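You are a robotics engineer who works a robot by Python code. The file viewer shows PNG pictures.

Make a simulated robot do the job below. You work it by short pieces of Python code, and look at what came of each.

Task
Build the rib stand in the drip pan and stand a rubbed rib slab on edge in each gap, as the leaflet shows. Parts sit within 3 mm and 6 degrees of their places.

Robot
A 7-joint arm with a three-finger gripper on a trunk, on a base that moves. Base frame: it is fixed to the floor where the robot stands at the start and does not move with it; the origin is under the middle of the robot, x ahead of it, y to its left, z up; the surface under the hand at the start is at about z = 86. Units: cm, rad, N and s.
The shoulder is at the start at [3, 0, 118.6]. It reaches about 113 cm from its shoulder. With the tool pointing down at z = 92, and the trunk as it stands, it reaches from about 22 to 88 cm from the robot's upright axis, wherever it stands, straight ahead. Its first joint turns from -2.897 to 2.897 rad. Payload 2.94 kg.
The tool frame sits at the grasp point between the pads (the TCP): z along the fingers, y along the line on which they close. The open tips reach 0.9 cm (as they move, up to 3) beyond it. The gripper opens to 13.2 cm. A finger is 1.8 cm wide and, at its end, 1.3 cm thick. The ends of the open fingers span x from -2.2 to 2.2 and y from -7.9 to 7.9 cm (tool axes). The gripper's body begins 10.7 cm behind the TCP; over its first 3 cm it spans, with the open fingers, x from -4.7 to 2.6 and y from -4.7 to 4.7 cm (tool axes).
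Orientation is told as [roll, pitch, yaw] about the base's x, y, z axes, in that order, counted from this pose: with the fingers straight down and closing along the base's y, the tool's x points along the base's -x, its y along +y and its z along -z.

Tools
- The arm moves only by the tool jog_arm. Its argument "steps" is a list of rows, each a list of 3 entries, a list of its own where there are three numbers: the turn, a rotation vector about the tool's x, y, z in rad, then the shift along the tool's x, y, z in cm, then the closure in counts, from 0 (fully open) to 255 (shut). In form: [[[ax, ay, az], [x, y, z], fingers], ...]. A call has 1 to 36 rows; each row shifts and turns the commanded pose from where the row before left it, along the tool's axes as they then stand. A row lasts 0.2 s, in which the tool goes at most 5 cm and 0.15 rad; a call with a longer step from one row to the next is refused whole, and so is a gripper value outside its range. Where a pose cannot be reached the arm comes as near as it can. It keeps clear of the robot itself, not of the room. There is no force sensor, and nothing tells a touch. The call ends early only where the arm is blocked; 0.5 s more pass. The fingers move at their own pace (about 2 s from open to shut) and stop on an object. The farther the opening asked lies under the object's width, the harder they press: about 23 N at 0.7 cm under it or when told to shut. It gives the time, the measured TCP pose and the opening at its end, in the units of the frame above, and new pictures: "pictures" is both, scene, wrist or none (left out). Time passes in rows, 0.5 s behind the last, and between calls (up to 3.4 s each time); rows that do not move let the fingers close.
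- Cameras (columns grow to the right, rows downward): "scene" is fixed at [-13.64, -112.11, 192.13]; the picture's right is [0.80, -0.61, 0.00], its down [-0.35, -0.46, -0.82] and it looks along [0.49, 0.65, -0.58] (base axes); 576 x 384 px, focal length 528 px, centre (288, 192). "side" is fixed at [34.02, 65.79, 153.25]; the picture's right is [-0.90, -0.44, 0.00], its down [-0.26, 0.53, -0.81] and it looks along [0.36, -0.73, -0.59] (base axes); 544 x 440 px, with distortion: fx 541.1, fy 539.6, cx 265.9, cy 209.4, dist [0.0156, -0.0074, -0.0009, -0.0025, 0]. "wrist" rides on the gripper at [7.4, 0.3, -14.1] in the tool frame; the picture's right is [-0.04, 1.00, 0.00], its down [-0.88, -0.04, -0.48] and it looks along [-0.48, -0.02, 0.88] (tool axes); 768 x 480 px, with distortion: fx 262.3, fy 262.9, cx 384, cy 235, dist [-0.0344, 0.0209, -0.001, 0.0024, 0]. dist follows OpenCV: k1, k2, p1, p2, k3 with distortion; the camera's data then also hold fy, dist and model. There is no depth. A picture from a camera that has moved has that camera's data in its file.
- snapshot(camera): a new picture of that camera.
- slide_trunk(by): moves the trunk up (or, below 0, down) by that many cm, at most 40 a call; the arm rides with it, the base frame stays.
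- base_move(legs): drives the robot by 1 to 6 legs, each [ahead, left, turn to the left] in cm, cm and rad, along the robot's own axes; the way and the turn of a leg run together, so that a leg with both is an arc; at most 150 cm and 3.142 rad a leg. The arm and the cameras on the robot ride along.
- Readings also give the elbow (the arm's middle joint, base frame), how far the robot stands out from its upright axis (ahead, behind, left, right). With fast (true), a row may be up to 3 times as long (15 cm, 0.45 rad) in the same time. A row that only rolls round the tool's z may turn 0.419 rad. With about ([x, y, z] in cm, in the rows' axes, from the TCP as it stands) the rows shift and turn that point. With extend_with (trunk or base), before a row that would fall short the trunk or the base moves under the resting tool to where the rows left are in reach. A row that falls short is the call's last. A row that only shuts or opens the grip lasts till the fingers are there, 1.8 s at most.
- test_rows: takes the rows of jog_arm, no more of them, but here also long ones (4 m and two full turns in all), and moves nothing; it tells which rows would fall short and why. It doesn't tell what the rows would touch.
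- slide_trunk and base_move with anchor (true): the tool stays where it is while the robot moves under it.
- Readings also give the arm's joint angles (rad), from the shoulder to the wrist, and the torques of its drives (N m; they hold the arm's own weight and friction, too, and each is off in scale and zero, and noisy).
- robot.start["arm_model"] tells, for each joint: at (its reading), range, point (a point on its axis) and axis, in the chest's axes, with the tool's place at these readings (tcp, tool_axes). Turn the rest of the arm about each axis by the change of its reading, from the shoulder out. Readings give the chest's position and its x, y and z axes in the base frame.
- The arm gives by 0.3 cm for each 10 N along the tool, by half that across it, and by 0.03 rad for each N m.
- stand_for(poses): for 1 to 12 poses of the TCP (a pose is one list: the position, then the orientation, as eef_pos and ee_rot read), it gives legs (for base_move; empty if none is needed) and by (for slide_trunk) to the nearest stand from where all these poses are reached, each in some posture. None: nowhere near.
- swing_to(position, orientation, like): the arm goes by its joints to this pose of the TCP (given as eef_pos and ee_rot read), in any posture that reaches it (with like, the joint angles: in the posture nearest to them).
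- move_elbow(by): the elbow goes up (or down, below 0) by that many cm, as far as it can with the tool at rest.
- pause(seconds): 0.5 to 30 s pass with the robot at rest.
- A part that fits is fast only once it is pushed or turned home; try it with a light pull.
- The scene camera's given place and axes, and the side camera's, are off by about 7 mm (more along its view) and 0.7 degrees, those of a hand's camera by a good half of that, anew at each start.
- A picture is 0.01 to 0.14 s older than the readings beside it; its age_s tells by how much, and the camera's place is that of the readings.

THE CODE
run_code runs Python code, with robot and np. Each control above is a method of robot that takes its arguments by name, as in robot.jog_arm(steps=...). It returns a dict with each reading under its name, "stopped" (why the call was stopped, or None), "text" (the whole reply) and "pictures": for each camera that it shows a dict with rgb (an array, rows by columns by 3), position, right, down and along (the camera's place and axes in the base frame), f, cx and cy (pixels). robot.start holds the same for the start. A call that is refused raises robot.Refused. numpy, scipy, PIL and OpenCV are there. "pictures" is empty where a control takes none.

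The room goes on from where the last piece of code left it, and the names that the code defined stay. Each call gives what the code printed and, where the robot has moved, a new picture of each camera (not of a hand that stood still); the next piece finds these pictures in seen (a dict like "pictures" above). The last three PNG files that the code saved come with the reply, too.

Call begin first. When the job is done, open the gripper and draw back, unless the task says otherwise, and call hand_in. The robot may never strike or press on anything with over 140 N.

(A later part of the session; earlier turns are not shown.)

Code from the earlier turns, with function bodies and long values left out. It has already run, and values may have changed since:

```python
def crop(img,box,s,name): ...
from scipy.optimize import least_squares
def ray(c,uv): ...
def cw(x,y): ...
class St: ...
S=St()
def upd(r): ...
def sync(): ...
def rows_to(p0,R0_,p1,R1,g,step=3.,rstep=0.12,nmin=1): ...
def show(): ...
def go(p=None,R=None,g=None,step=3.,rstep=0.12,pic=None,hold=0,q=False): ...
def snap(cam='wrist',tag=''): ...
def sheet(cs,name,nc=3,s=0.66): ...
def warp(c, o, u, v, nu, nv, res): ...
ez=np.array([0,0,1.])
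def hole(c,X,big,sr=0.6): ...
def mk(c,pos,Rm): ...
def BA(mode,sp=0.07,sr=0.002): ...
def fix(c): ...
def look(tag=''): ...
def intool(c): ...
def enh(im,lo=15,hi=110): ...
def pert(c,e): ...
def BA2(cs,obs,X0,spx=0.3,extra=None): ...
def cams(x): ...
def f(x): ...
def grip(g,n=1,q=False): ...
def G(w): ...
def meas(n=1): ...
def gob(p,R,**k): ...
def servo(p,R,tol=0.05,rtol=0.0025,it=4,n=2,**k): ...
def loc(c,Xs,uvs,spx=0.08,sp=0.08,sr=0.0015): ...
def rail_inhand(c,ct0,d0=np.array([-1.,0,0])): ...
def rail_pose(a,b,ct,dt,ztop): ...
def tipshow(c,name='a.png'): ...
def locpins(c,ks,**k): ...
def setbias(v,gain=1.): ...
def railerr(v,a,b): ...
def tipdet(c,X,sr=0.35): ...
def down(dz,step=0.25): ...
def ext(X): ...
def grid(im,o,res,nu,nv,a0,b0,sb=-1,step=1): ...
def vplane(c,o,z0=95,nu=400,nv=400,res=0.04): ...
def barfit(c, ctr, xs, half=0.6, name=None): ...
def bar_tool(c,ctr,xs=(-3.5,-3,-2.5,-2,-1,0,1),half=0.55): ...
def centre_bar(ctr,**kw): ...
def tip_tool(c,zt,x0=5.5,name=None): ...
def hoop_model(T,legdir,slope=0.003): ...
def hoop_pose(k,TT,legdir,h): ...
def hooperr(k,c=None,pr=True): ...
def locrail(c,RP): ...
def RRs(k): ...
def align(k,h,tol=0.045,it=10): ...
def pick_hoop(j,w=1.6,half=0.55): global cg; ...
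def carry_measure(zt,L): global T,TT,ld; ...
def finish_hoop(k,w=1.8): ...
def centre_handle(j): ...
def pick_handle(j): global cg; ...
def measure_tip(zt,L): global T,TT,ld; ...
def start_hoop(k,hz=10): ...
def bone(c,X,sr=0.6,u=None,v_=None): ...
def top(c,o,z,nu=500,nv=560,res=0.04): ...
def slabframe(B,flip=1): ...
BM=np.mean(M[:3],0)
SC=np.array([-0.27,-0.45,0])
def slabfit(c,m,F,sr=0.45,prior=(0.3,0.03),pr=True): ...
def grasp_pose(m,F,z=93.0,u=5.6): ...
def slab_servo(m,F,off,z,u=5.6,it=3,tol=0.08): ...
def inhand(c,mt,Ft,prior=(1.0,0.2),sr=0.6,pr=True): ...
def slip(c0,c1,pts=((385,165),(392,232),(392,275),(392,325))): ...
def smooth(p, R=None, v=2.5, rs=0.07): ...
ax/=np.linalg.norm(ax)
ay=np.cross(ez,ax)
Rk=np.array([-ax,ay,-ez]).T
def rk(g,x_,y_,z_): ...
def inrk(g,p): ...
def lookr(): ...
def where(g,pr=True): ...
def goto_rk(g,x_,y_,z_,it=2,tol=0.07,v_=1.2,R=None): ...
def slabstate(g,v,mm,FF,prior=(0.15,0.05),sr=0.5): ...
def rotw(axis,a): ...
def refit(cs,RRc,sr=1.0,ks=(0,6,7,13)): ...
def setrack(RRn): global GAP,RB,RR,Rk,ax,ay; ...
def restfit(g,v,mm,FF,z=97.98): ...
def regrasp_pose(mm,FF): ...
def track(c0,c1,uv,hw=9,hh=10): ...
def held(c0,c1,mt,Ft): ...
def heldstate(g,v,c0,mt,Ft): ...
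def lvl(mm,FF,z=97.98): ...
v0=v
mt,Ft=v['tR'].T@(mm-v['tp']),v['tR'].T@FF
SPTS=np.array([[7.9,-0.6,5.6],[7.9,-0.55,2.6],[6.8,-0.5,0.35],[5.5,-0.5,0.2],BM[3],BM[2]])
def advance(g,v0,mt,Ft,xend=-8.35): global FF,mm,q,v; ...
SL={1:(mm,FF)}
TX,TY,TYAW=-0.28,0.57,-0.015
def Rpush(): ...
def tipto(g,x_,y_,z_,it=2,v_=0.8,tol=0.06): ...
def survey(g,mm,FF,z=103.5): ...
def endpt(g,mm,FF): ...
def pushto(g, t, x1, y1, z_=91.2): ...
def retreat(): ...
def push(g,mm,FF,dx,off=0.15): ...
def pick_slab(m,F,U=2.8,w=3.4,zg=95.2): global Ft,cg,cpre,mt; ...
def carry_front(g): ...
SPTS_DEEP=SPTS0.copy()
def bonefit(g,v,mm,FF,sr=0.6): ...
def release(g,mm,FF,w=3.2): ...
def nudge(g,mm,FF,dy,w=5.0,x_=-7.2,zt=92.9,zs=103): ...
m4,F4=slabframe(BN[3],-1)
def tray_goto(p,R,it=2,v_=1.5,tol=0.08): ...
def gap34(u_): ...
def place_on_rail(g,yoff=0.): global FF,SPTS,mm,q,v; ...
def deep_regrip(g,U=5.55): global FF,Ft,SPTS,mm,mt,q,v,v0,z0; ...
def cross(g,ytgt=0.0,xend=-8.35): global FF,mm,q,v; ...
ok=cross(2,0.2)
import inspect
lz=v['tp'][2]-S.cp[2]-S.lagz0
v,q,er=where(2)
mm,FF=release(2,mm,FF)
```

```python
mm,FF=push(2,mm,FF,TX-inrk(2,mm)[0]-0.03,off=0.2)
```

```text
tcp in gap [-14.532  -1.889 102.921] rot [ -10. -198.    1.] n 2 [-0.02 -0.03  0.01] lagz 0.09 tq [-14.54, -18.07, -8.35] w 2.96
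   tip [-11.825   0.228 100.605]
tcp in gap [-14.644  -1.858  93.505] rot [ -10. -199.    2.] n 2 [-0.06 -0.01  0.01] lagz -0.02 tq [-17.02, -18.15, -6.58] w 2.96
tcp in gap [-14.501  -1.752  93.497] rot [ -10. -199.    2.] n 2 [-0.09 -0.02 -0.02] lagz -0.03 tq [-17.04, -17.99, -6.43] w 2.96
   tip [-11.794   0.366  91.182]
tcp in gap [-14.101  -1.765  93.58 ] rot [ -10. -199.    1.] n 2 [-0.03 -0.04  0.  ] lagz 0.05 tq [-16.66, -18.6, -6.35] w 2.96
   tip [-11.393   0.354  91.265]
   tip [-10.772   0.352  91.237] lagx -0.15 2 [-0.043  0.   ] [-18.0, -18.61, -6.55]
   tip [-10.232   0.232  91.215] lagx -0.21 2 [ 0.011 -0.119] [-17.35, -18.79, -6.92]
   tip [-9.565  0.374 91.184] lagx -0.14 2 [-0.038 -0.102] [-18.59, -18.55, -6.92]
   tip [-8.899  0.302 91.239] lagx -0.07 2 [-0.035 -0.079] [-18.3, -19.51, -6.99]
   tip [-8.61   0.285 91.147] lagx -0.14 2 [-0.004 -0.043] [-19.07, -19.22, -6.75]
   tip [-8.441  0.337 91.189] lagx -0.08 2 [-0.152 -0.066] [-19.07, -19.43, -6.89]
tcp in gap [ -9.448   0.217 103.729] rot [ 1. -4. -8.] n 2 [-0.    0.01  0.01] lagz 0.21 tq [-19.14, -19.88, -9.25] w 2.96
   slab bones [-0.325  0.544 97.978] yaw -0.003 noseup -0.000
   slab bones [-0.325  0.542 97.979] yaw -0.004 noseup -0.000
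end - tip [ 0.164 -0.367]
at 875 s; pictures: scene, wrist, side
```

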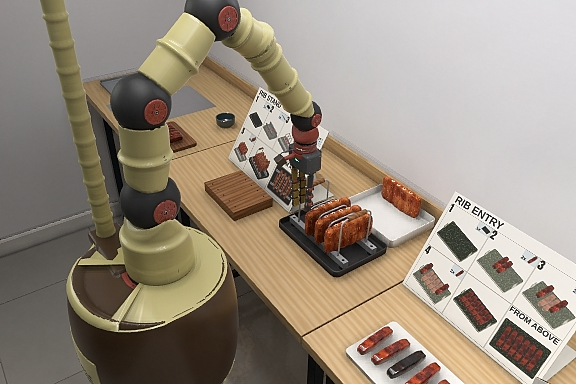

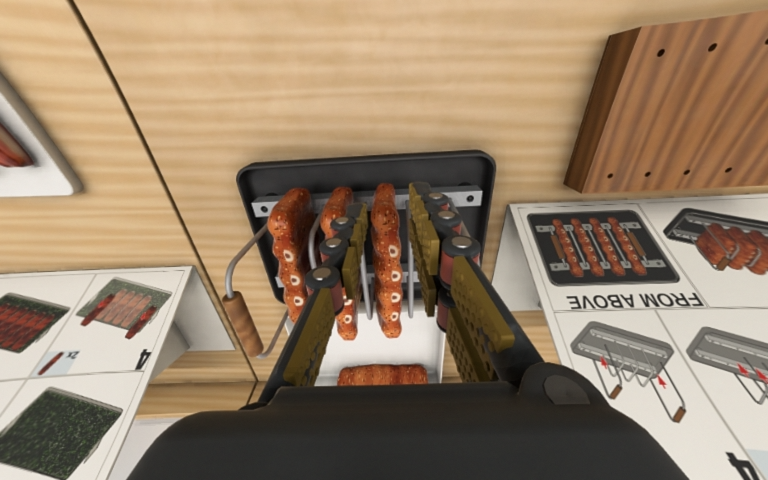

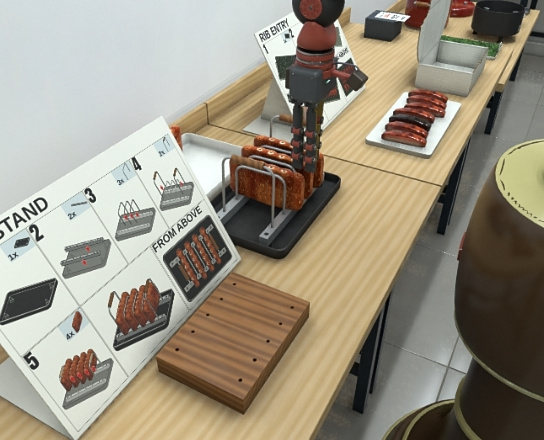

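```python
SL[2]=(mm.copy(),FF.copy()) if isinstance(SL[1],tuple) else SL[1]
print(type(SL),SL)
print(S.r['text'])
print(m4,F4,SC,BM)
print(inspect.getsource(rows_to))
gp,Rg=grasp_pose(m4,F4,95.2,2.8);print(gp,Rg)
```

```text
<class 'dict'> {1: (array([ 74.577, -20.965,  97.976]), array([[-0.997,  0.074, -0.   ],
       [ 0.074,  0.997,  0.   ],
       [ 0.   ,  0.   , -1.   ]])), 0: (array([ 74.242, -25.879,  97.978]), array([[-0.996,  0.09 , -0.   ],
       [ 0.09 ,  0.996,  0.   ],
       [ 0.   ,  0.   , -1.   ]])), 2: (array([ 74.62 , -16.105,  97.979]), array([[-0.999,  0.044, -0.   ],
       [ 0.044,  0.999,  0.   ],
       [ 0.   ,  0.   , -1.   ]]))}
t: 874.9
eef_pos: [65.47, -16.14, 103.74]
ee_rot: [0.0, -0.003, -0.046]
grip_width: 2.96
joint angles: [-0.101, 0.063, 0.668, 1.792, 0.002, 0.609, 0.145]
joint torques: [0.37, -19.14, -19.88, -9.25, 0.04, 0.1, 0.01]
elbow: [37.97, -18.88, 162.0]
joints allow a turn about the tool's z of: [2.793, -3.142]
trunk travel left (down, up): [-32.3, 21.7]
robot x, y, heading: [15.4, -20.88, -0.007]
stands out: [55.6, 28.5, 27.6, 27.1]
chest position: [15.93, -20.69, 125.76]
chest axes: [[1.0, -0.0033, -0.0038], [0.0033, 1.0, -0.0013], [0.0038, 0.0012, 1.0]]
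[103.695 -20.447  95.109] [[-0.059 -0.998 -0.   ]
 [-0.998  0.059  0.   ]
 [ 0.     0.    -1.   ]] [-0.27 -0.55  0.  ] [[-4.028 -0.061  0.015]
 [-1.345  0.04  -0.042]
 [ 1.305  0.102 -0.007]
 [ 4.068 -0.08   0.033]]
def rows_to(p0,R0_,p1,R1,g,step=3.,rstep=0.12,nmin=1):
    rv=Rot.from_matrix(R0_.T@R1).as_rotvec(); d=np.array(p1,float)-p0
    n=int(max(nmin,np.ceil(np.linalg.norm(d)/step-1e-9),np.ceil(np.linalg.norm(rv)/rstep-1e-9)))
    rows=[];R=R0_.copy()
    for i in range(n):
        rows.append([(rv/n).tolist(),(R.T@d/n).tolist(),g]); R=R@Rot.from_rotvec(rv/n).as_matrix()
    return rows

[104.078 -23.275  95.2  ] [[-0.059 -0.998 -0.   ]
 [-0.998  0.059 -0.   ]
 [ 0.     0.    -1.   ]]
at 875 s; pictures: none, as the robot has not moved
```

```python
def tst(ps):
    rows=[];p0,R0_=S.cp,S.cR
    for p,R in ps:
        rows+=rows_to(p0,R0_,p,R,S.g,step=12,rstep=0.6);p0,R0_=np.array(p,float),R
    r=robot.test_rows(steps=rows);print(len(rows),r['text'])
for dxb in (0,2.0,2.5,4):
  for z in (95.2,102,108):
    print('base +',dxb,'z',z)
    tst([([66,-16,114],S.cR),([85,-22,114],Rg),([95,-23,108],Rg),([gp[0]-dxb,gp[1],z],Rg)])
print(robot.stand_for(poses=[[gp[0],gp[1],95.2,0,0,1.51],[gp[0],gp[1],103,0,0,1.51]])['text'])
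```

```text
base + 0 z 95.2
7 every row is in reach
base + 0 z 102
6 every row is in reach
base + 0 z 108
6 every row is in reach
base + 2.0 z 95.2
7 every row is in reach
base + 2.0 z 102
6 every row is in reach
base + 2.0 z 108
6 every row is in reach
base + 2.5 z 95.2
7 every row is in reach
base + 2.5 z 102
6 every row is in reach
base + 2.5 z 108
6 every row is in reach
base + 4 z 95.2
7 every row is in reach
base + 4 z 102
6 every row is in reach
base + 4 z 108
6 every row is in reach
legs: [[22.5, 15.0, 0.0]]
by: 10.0
at 875 s; pictures: scene, wrist, side
```

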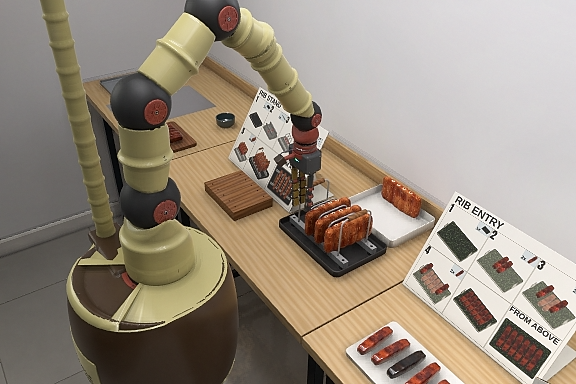

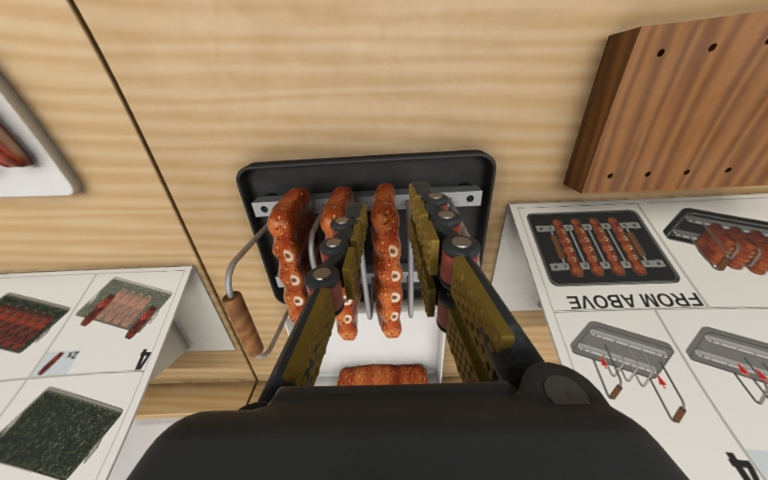

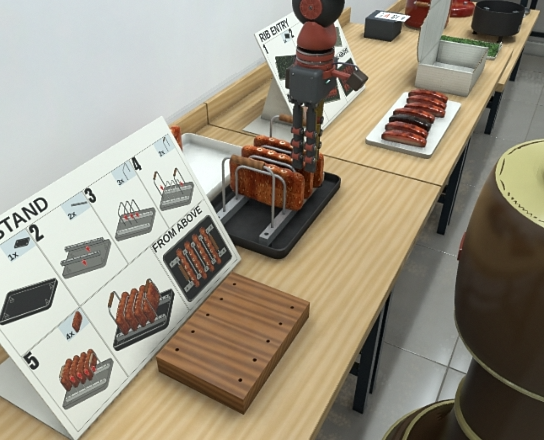

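```python
S.g=G(3.4)
smooth([65.5,-16.1,114],v=2.5)
smooth([84,-22,114],Rg,v=2.5)
smooth([96,-23,106],Rg,v=2.0)
c=look();setbias(c);show();print(S.r['joint angles'],c['tp'])
m4b,F4b=slabfit(c,m4,F4,prior=(0.03,0.003))
crop(c['rgb'],(284,40,684,420),2.5,'a.png')
```

```text
t 886.2 pos [ 96.09 -22.76 105.9 ] rpy [0.003, -0.002, 1.515] w 3.35 | err [-0.02  -0.008  0.107] [ 0.001 -0.002 -0.002]
[0.026, 0.805, 0.3, 0.918, 0.005, 1.115, -1.546] [ 96.152 -22.911 105.97 ]
slab [103.63  -20.429  95.108] u [-0.058 -0.998  0.   ] [1, 2, 3] rms 0.02
at 886 s; pictures: scene, wrist, side, a.png
```

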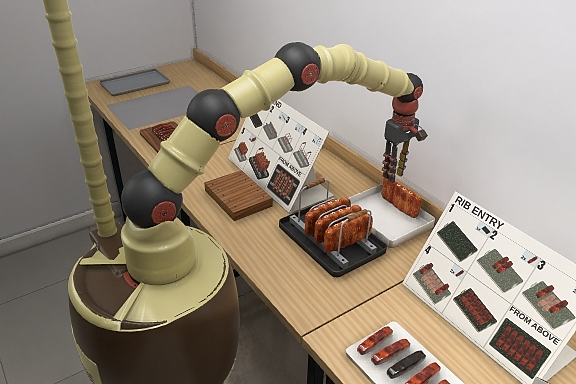

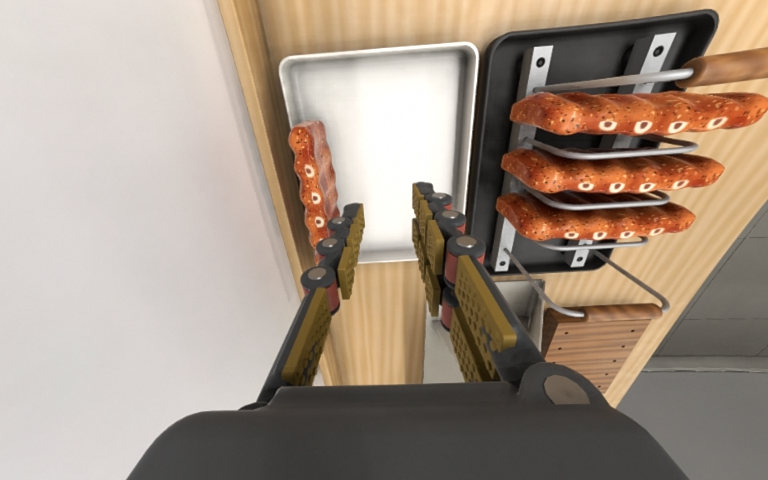

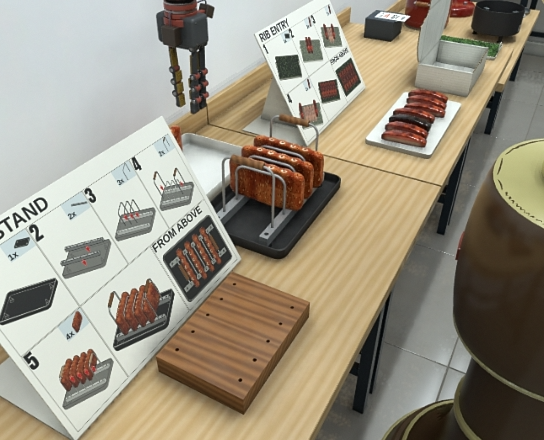

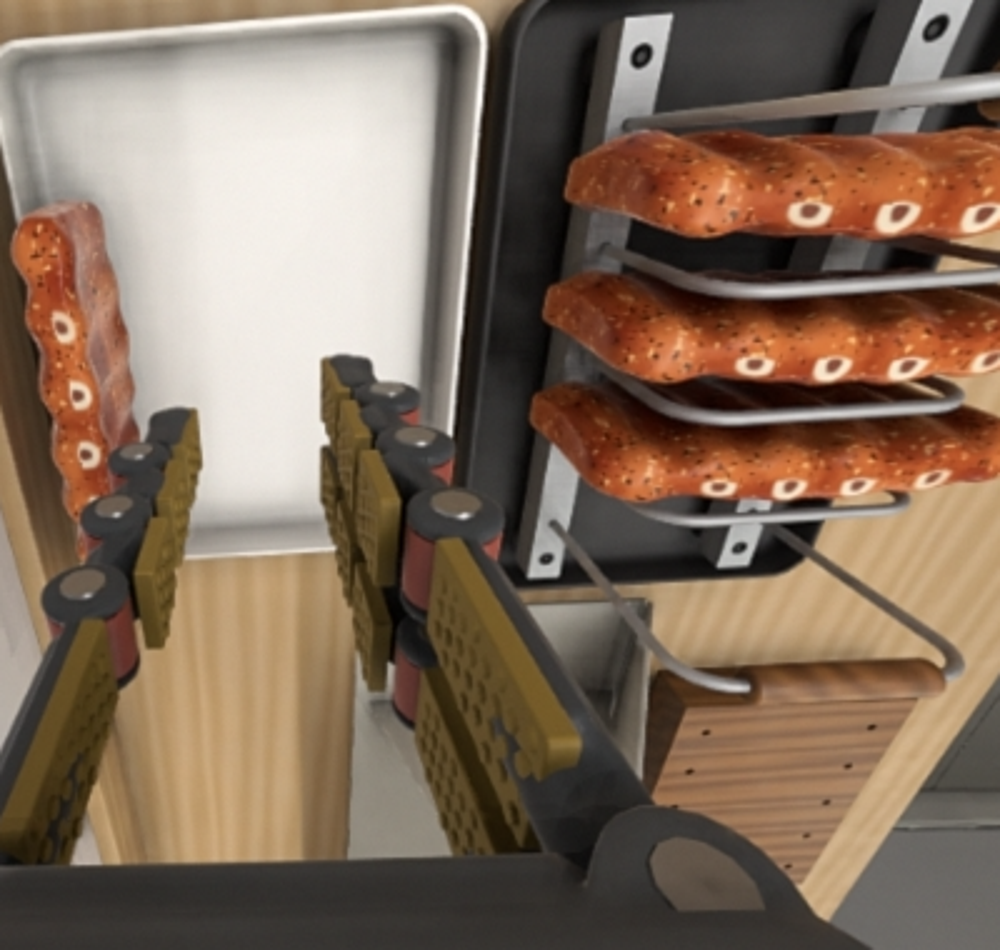

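```python
cA=c
smooth([100.5,-23.1,103.5],Rg,v=1.5)
c=look();setbias(c);show();print(S.r['joint angles'],c['tp']);cB=c
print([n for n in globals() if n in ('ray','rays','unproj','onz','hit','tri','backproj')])
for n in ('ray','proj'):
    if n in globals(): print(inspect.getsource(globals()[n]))
crop(c['rgb'],(200,0,500,300),3,'a.png')
```

```text
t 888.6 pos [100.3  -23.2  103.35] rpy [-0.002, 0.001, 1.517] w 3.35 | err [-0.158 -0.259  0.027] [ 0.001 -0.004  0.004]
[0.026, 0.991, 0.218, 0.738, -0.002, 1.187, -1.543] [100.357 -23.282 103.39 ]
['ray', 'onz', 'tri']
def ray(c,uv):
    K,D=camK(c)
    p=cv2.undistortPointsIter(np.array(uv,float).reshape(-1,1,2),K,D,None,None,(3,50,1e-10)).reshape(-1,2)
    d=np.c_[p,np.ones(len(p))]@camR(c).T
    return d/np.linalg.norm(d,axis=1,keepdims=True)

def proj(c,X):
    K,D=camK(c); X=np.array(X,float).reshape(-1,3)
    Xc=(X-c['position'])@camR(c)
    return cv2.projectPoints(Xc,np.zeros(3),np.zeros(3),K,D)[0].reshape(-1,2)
at 889 s; pictures: scene, wrist, side, a.png
```

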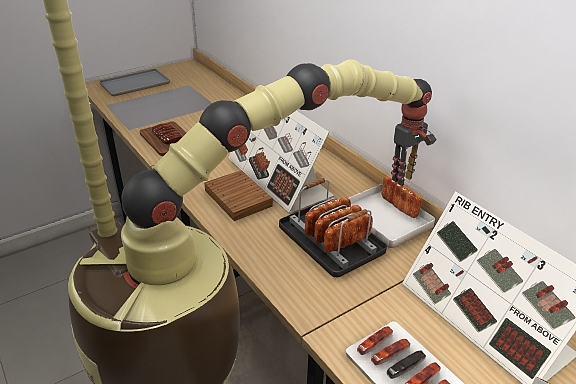

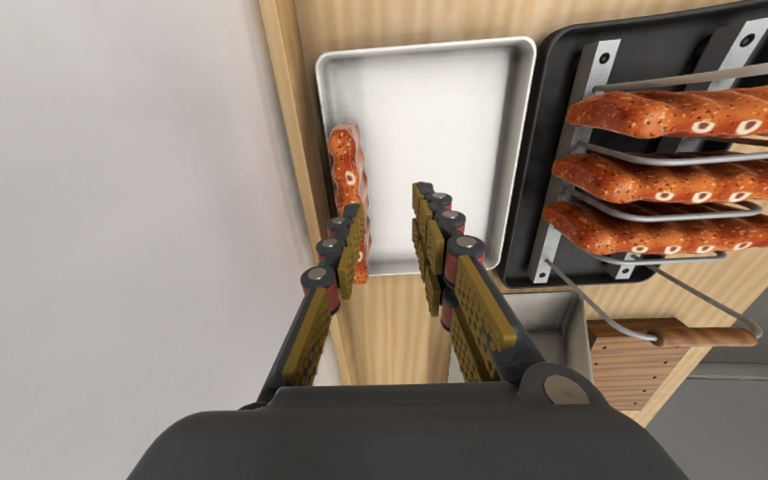

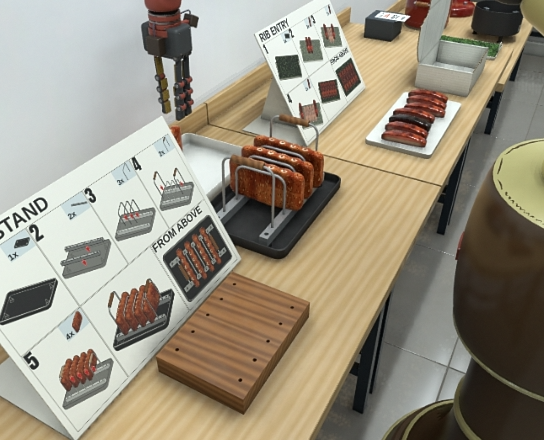

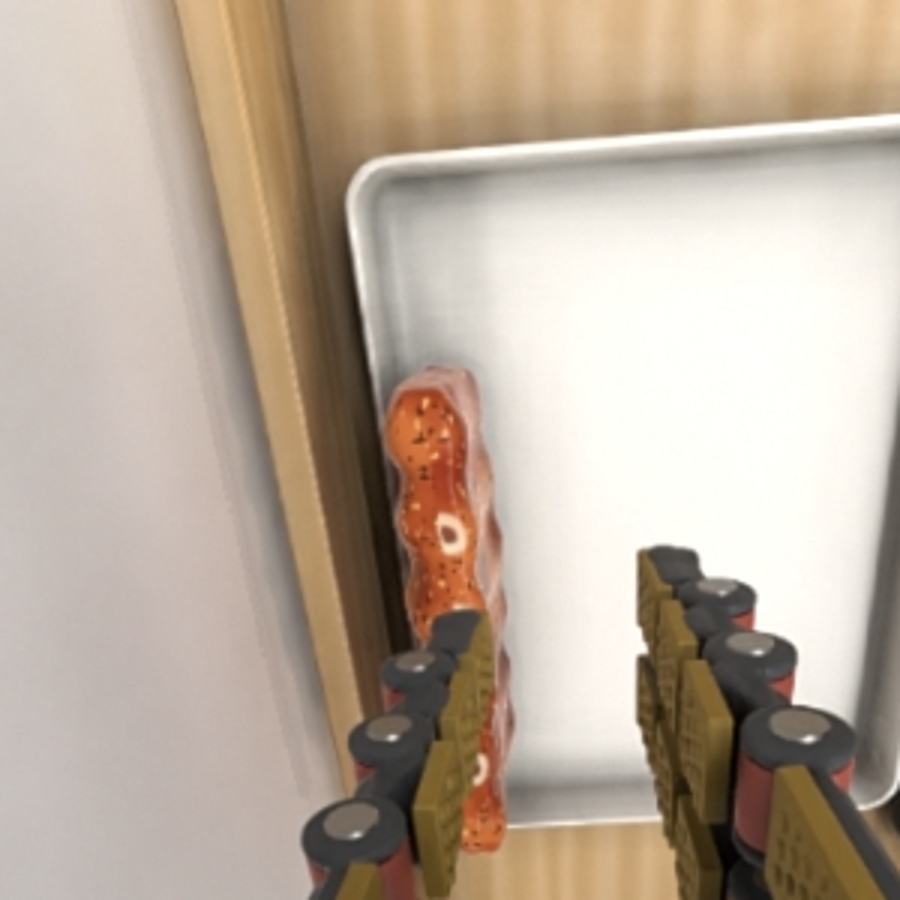

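```python
def edgeplane(c,x0):
    im=c['rgb'].astype(float);s=im[...,0]-im[...,2];uv=[]
    for y_ in range(8,230,6):
        row=s[y_-1:y_+2].mean(0);i=x0+np.argmax(row[x0:]>35)
        uv.append((i-1+(35-row[i-1])/(row[i]-row[i-1]),y_))
    d=ray(c,uv);n=np.linalg.svd(d)[2][-1];return n,n@c['position'],d
nA,dA,rA=edgeplane(cA,150);nB,dB,rB=edgeplane(cB,150)
for y_ in(-35,-23,-12):
    print(y_,np.linalg.solve([nA,nB,[0,1,0]],[dA,dB,y_]))
for z in (90,92,94,96):
    print(z,[np.linalg.solve([n,[0,0,1],[0,1,0]],[d,z,-23])[0].round(2) for n,d in ((nA,dA),(nB,dB))])
print(np.degrees(np.arctan(cB['position'][0])),cB['position'])
print(robot.start['arm_model'])
```

```text
-35 [110.275 -35.     89.269]
-23 [109.508 -23.     91.873]
-12 [108.805 -12.     94.259]
90 [np.float64(110.41), np.float64(110.21)]
92 [np.float64(109.45), np.float64(109.46)]
94 [np.float64(108.49), np.float64(108.71)]
96 [np.float64(107.53), np.float64(107.97)]
89.42595548814634 [ 99.807 -30.805 117.516]
{'at': [-0.04695, -0.06248, 0.29444, 1.81497, -0.00017, 1.0924, 0.04712], 'range': [[-2.86234, 2.86234], [-1.46608, 2.05949], [-0.45379, 1.65806], [0.03491, 2.56563], [-2.86234, 2.86234], [-2.00713, 2.00713], [-3.00197, 3.00197]], 'point': [[2.67, -0.11, -17.68], [2.61, -0.13, 0.12], [1.14, -0.22, 22.43], [10.25, 0.19, 43.26], [23.89, 0.84, 40.95], [48.85, 2.02, 28.17], [48.89, 2.03, 21.17]], 'axis': [[0.0033, 0.0011, -1.0], [-0.047, 0.9989, 0.0009], [-0.047, 0.9989, 0.0009], [-0.047, 0.9989, 0.0009], [0.8893, 0.0422, -0.4554], [-0.0471, 0.9989, 0.0008], [0.0056, 0.001, -1.0]], 'slides': [False, False, False, False, False, False, False], 'tcp': [49.0, 2.05, 1.37], 'tool_axes': [[-1.0, 0.0, -0.0056], [0.0, 1.0, 0.001], [0.0056, 0.001, -1.0]]}
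at 889 s; pictures: none, as the robot has not moved
```

```python
cS=snap('scene');cD=snap('side')
crop(cS['rgb'],(330,50,480,230),6,'a.png')
crop(cD['rgb'],(100,0,300,170),5,'b.png')
# horizontal-line fit
def f(x):
    out=[]
    for c_,r in ((cA,rA),(cB,rB)):
        P=np.array([x[0],-23,x[1]]);u=np.array([np.sin(x[2]),np.cos(x[2]),0]);n=np.cross(P-c_['position'],u);n/=np.linalg.norm(n)
        out+=list(r@n*262)
    return out
s=least_squares(f,[110,92,0]);print(s.x,np.std(s.fun))
```

```text
[110.086  90.507   0.028] 0.8832819889419209
at 889 s; pictures: a.png, b.png
```

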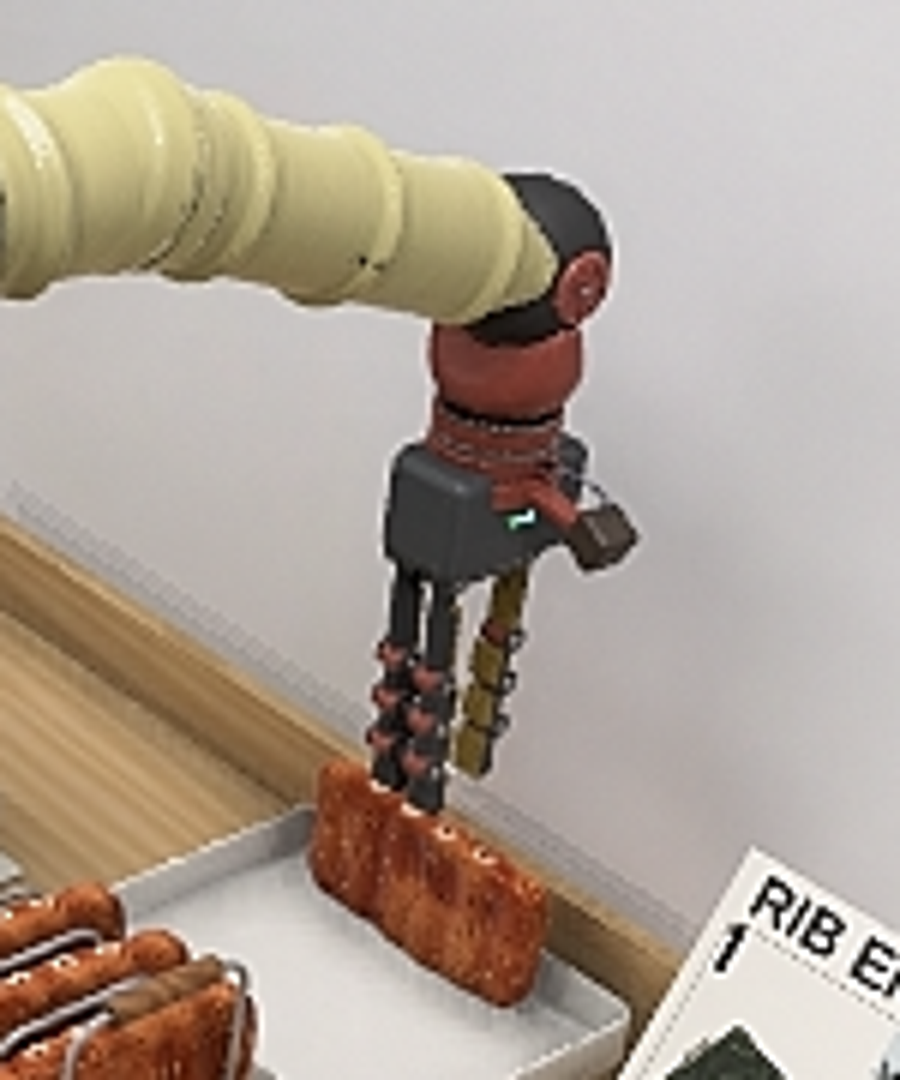

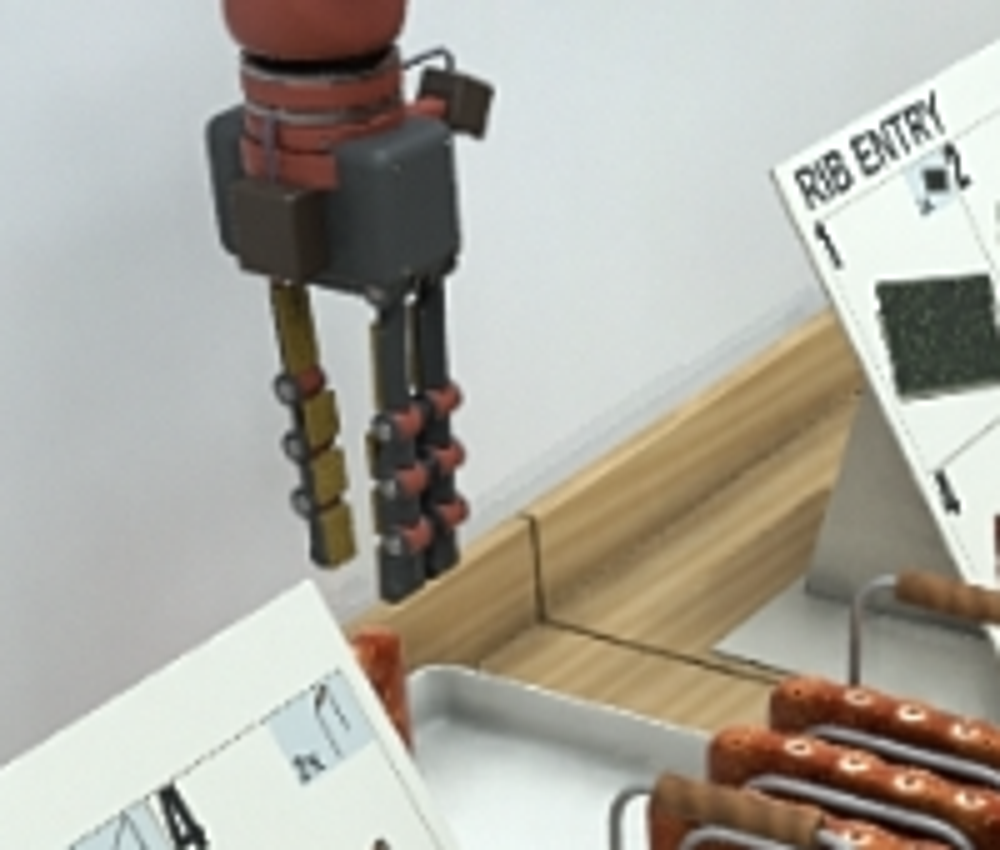

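```python
U=2.8;zg=95.2
gp,Rg=grasp_pose(m4b,F4b,zg,U)
smooth(gp+[0,0,6],Rg,v=1.0);c=look();setbias(c);show();print(S.r['joint angles'],S.r['joint torques'],c['tp'])
gob(gp+[0,0,3.6],Rg,step=1.0,hold=1)
c=slab_servo(m4b,F4b,[0,0,0],zg+3.6,u=U);show();print(S.r['joint angles'],S.r['joint torques'],c['tp'])
crop(c['rgb'],(284,100,484,360),4,'a.png')
```

```text
t 890.6 pos [104.27 -23.14 101.33] rpy [0.005, 0.003, 1.505] w 3.35 | err [ 0.152 -0.224  0.197] [-0.002  0.001 -0.005]
[0.023, 1.244, 0.073, 0.492, -0.002, 1.328, -1.532] [0.71, -41.06, -27.49, -13.33, -0.07, 0.06, -0.07] [104.293 -23.167 101.305]
err [-0.216 -0.098 -0.147] [ 3.554  0.354 -1.925] slab moved [ 0.042 -0.005 -0.006]
err [ 0.039  0.026 -0.028] [3.196 0.119 5.813] slab moved [-0.017 -0.008 -0.001]
t 892.8 pos [104.06 -23.19  98.78] rpy [0.0, -0.002, 1.514] w 3.35 | err [ 0.045 -0.264  0.004] [-0.     0.002 -0.002]
[0.026, 1.244, 0.099, 0.511, 0.003, 1.278, -1.546] [0.61, -41.2, -27.16, -13.04, -0.07, 0.07, -0.02] [104.029 -23.24   98.772]
at 893 s; pictures: scene, wrist, side, a.png
```

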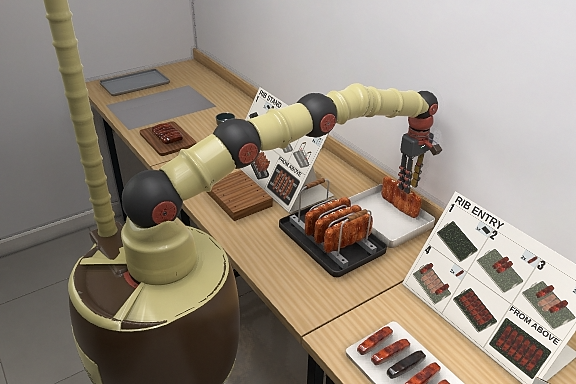

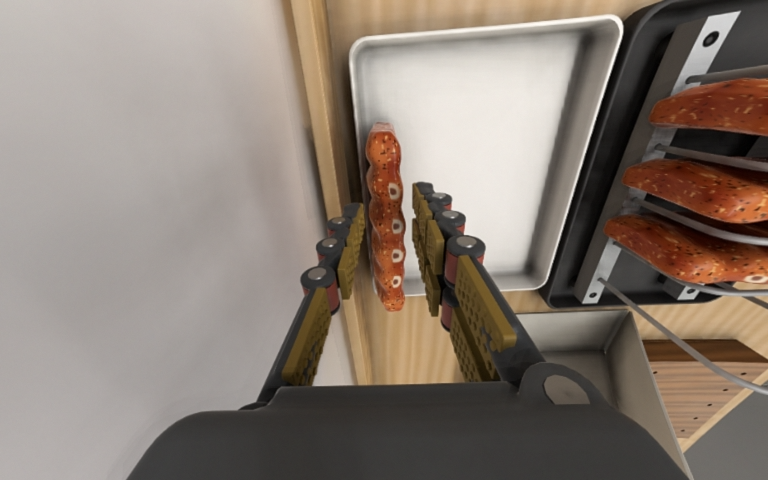

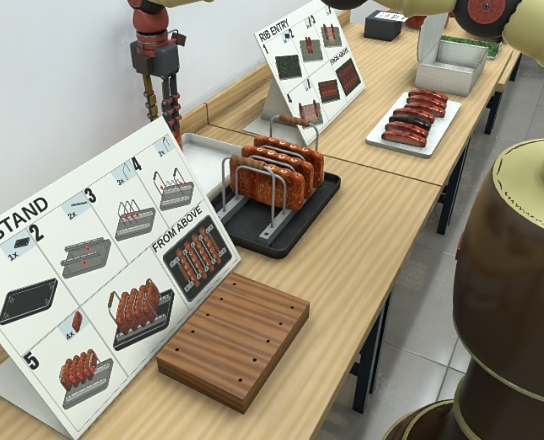

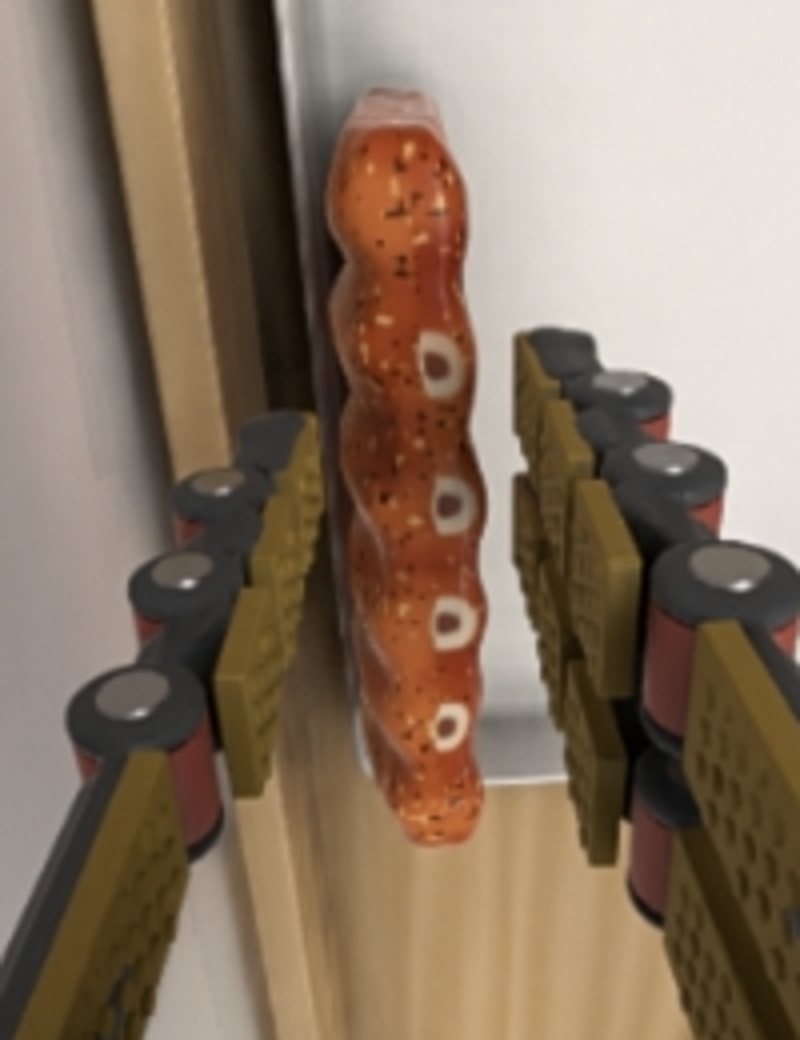

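```python
m,F=m4b,F4b
c=slab_servo(m,F,[0,0,0],zg+1.7,u=U,it=2);c=slab_servo(m,F,[0,0,0],zg,u=U,it=3)
c=look();mm,FF=slabfit(c,m,F,prior=(0.03,0.003));mt,Ft=c['tR'].T@(mm-c['tp']),c['tR'].T@FF;print(mt,Ft[:,0]);cpre=c
assert abs(mt[1]-0.55)<0.2
grip(255,3);cg=look();slip(cpre,cg)
for dz in(0.5,0.7): c=down(-dz,0.2);s=slip(cg,c)
```

```text
err [-0.009  0.04   1.872] [ 3.195  0.133 -3.164] slab moved [ 0.006 -0.026  0.005]
err [-0.066  0.128 -0.026] [ 2.437  0.201 -2.467] slab moved [ 0.019 -0.049  0.003]
err [-0.016 -0.02   1.714] [ 2.519 -0.148 -3.737] slab moved [ 0.072 -0.041  0.004]
err [-0.007 -0.098  0.081] [2.983 0.37  6.06 ] slab moved [ 0.01   0.004 -0.001]
err [-0.035  0.115  0.034] [ 2.611  0.723 -1.177] slab moved [-0.007  0.011  0.008]
slab [103.703 -20.385  95.107] u [-0.06  -0.998  0.   ] [0, 1] rms 0.05
[-2.89   0.603  0.15 ] [ 1.     0.003 -0.003]
t 898.5 pos [104.01 -23.17  95.28] rpy [0.002, -0.001, 1.514] w 2.83 | err [-0.111 -0.111  0.179] [-0.001  0.004  0.001]
slip px [(0.2, 0.2), (0.0, 0.2), (0.2, 0.2), (0.2, 0.2)]
z [104.1  -23.32  95.63] lag [-0.02 -0.27  0.03] [-4.  4.  3.] tq [0.94, -43.72, -29.27, -14.32, 0.09, 0.1, -0.06] w 2.76
slip px [(0.0, 0.4), (0.0, 0.4), (-0.2, 0.0), (-0.2, -0.2)]
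z [104.01 -23.39  96.41] lag [-0.11 -0.33  0.11] [-4.  4.  2.] tq [0.5, -44.9, -29.3, -14.03, 0.03, -0.05, -0.01] w 2.76
slip px [(0.0, 0.6), (0.0, 0.4), (-0.2, 0.0), (-0.4, -0.2)]
at 901 s; pictures: scene, wrist, side
```

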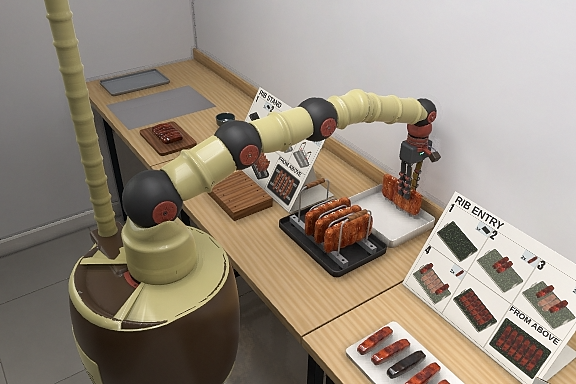

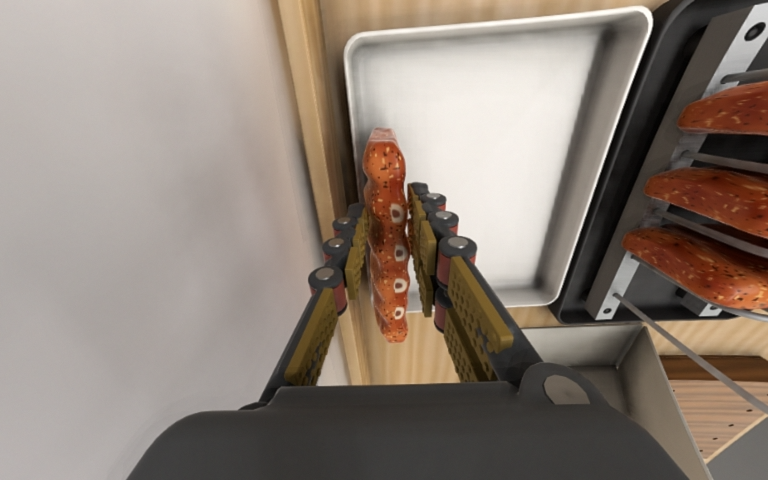

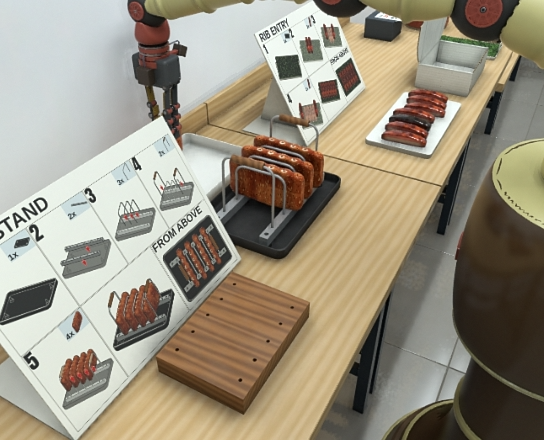

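```python
smooth([101,-23.3,99],v=1.0);smooth([97,-23.3,104],v=1.5);slip(cg,look())
g=3;v=carry_front(3)
```

```text
slip px [(0.0, 0.8), (0.0, 0.6), (-0.2, 0.2), (-0.4, -0.4)]
slip px [(0.0, 0.8), (0.0, 0.6), (-0.4, 0.2), (-0.6, -0.4)]
tcp in gap [-22.427   0.248 102.765] rot [ 4. -4. -0.] n 2 [-0.   -0.04 -0.06] lagz -0.06 tq [-14.25, -19.03, -8.96] w 2.76
slip px [(0.2, 1.2), (0.2, 1.0), (-0.4, 0.2), (-0.6, -0.6)]
at 920 s; pictures: scene, wrist, side
```

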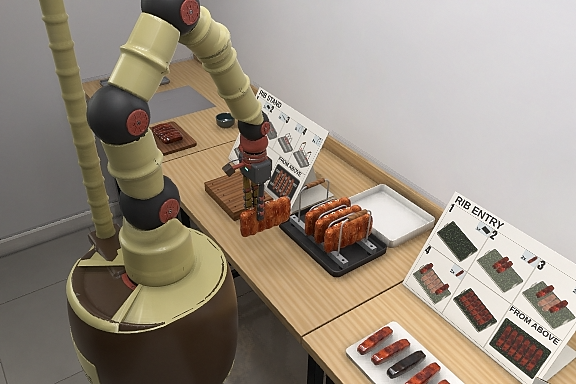

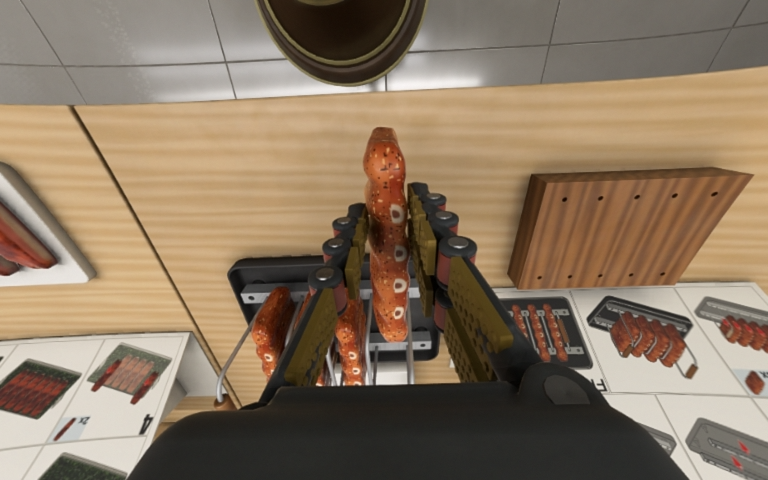

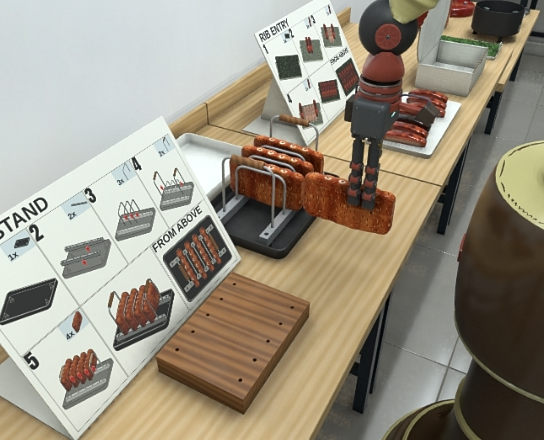

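```python
place_on_rail(3,0.2)
```

```text
in hand [-2.979  0.593  0.212] [ 1.     0.006 -0.011] [-0.077  0.053  0.062 -0.04   0.008  0.003]
slip px [(0.2, 0.6), (0.4, 0.4), (0.6, 0.6), (0.6, 0.8)]
xs -8.602246148476771
tcp in gap [-21.429   0.162  98.852] rot [-1. -2. -1.] n 2 [ 0.08 -0.01 -0.01] lagz -0.11 tq [-16.39, -19.0, -7.68] w 2.76
tcp in gap [-14.782  -0.013  98.979] rot [-3. -2. -0.] n 2 [ 0.02 -0.02 -0.04] lagz 0.02 tq [-20.01, -20.54, -8.52] w 2.76
tcp in gap [-14.903   0.154  98.874] rot [-3. -3. -1.] n 2 [-0.03 -0.12  0.01] lagz -0.03 tq [-19.98, -20.42, -8.31] w 2.76
tcp in gap [-10.347   0.423  98.777] rot [-3. -0. -0.] n 0 [0. 0. 0.] lagz -0.08 tq [-22.97, -21.46, -8.9] w 2.76
tcp in gap [-10.358   0.204  98.865] rot [-3. -1. -0.] n 0 [0. 0. 0.] lagz -0.04 tq [-22.94, -21.78, -8.94] w 2.76
tcp in gap [-8.706  0.12  98.559] rot [-3. -2.  1.] n 0 [0. 0. 0.] lagz -0.05 tq [-22.93, -22.24, -9.62] w 2.76
tcp in gap [-8.622  0.154 98.601] rot [-3. -1. -1.] n 0 [0. 0. 0.] lagz -0.00 tq [-23.05, -22.44, -9.7] w 2.76
slip px [(0.2, 1.2), (0.2, 1.2), (-0.6, 0.2), (-0.8, -0.8)]
tcp in gap [-8.436  0.143 98.419] rot [-3. -2.  0.] n 0 [0. 0. 0.] lagz -0.03 tq [-24.05, -22.05, -9.08] w 2.76
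tcp in gap [-8.472  0.143 98.296] rot [-3. -3.  0.] n 0 [0. 0. 0.] lagz -0.01 tq [-23.01, -22.33, -9.54] w 2.76
tcp in gap [-8.557  0.267 98.141] rot [-3. -3.  0.] n 0 [0. 0. 0.] lagz -0.01 tq [-23.45, -22.1, -9.6] w 2.76
tcp in gap [-8.537  0.244 98.148] rot [ 4.  4. -1.] n 0 [0. 0. 0.] lagz 0.15 tq [-22.22, -20.64, -8.35] w 2.76
tcp in gap [-8.592  0.227 98.079] rot [ 2. -5. -0.] n 0 [0. 0. 0.] lagz 0.23 tq [-19.8, -18.52, -7.86] w 2.76
tcp in gap [-8.644  0.176 98.104] rot [ 3. -4.  0.] n 0 [0. 0. 0.] lagz 0.40 tq [-18.8, -17.88, -8.03] w 2.76
contact z 98.10418454324194
tcp in gap [-8.517  0.152 98.057] rot [2. 1. 1.] n 0 [0. 0. 0.] lagz 0.15 tq [-19.79, -19.1, -8.35] w 2.76
slip px [(0.0, 0.0), (0.0, 0.0), (0.0, 0.0), (0.0, 0.0)]
t 934.2 pos [ 66.62 -11.27  97.79] rpy [0.0, 0.001, -0.039] w 3.29 | err [ 0.09  -0.114 -0.116] [-0.003 -0.004 -0.003]
tcp in gap [-8.577  0.222 97.816] rot [1. 1. 1.] n 0 [0. 0. 0.] lagz -0.09 tq [-21.53, -20.5, -8.5] w 3.29
slip px [(-0.4, -2.4), (-0.4, -1.0), (-0.6, 0.6), (-0.6, 2.4)]
   slab bones [-5.85   0.756 97.983] yaw -0.010 noseup -0.000
at 934 s; pictures: scene, wrist, side
```

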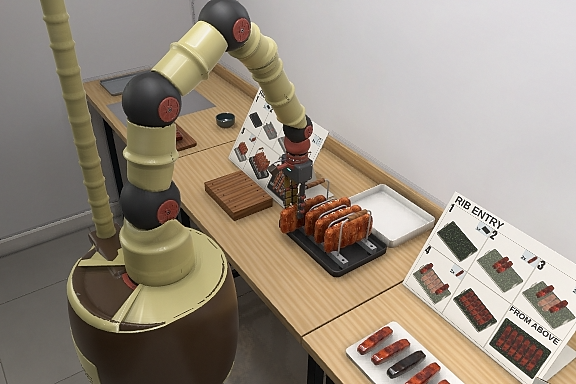

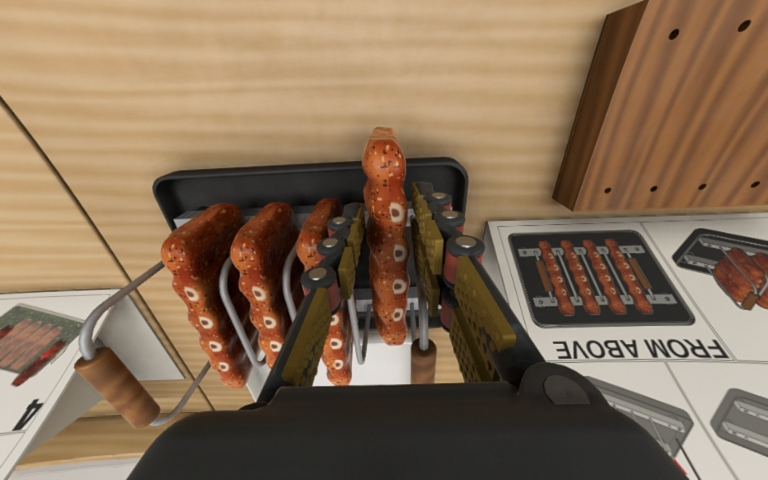

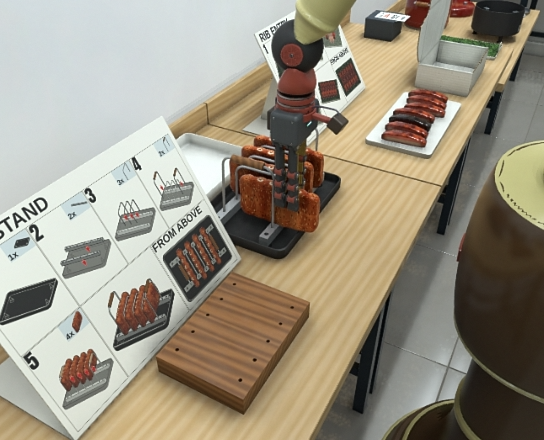

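```python
deep_regrip(3)
```

```text
tcp in gap [-11.474   0.261  98.065] rot [-2.  4. 17.] n 0 [0. 0. 0.] lagz -0.07 tq [-20.49, -19.52, -7.96] w 3.29
   slab bones [-5.905  0.773 97.97 ] yaw -0.009 noseup -0.002
tcp in gap [-11.528   0.168  95.262] rot [-2.  5. 16.] n 1 [ 0.04 -0.    0.05] lagz -0.13 tq [-20.85, -19.48, -7.69] w 3.29
tcp in gap [-11.486   0.193  95.396] rot [ 5. -1. 25.] n 0 [0. 0. 0.] lagz -0.02 tq [-20.73, -19.48, -7.49] w 3.29
tcp in gap [-11.333   0.285  92.784] rot [ 5. -0. 26.] n 0 [0. 0. 0.] lagz -0.03 tq [-21.26, -19.56, -7.0] w 3.29
tcp in gap [-11.533   0.242  92.723] rot [ 5.  0. 26.] n 0 [0. 0. 0.] lagz -0.03 tq [-22.11, -19.21, -6.79] w 3.29
tcp in gap [-11.396   0.162  92.693] rot [-2. -6. 17.] n 0 [0. 0. 0.] lagz -0.04 tq [-21.34, -19.28, -7.03] w 3.29
   slab bones [-5.954  0.81  97.945] yaw -0.005 noseup -0.005
t 943.5 pos [ 63.77 -11.1   92.69] rpy [-0.002, -0.006, -0.023] w 2.7 | err [-0.065  0.006 -0.047] [ 0.    -0.007 -0.001]
tcp in gap [-11.36    0.208  92.72 ] rot [-1. -5. 17.] n 0 [0. 0. 0.] lagz -0.02 tq [-21.45, -19.3, -6.77] w 2.7
   bones [-5.893  0.762 97.976] yaw -0.004 up -0.001 nose x 2.19 h -0.01 mid h -0.00 slip [ 0.057 -0.084  0.023  0.001  0.    -0.005] 6
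at 944 s; pictures: scene, wrist, side
```

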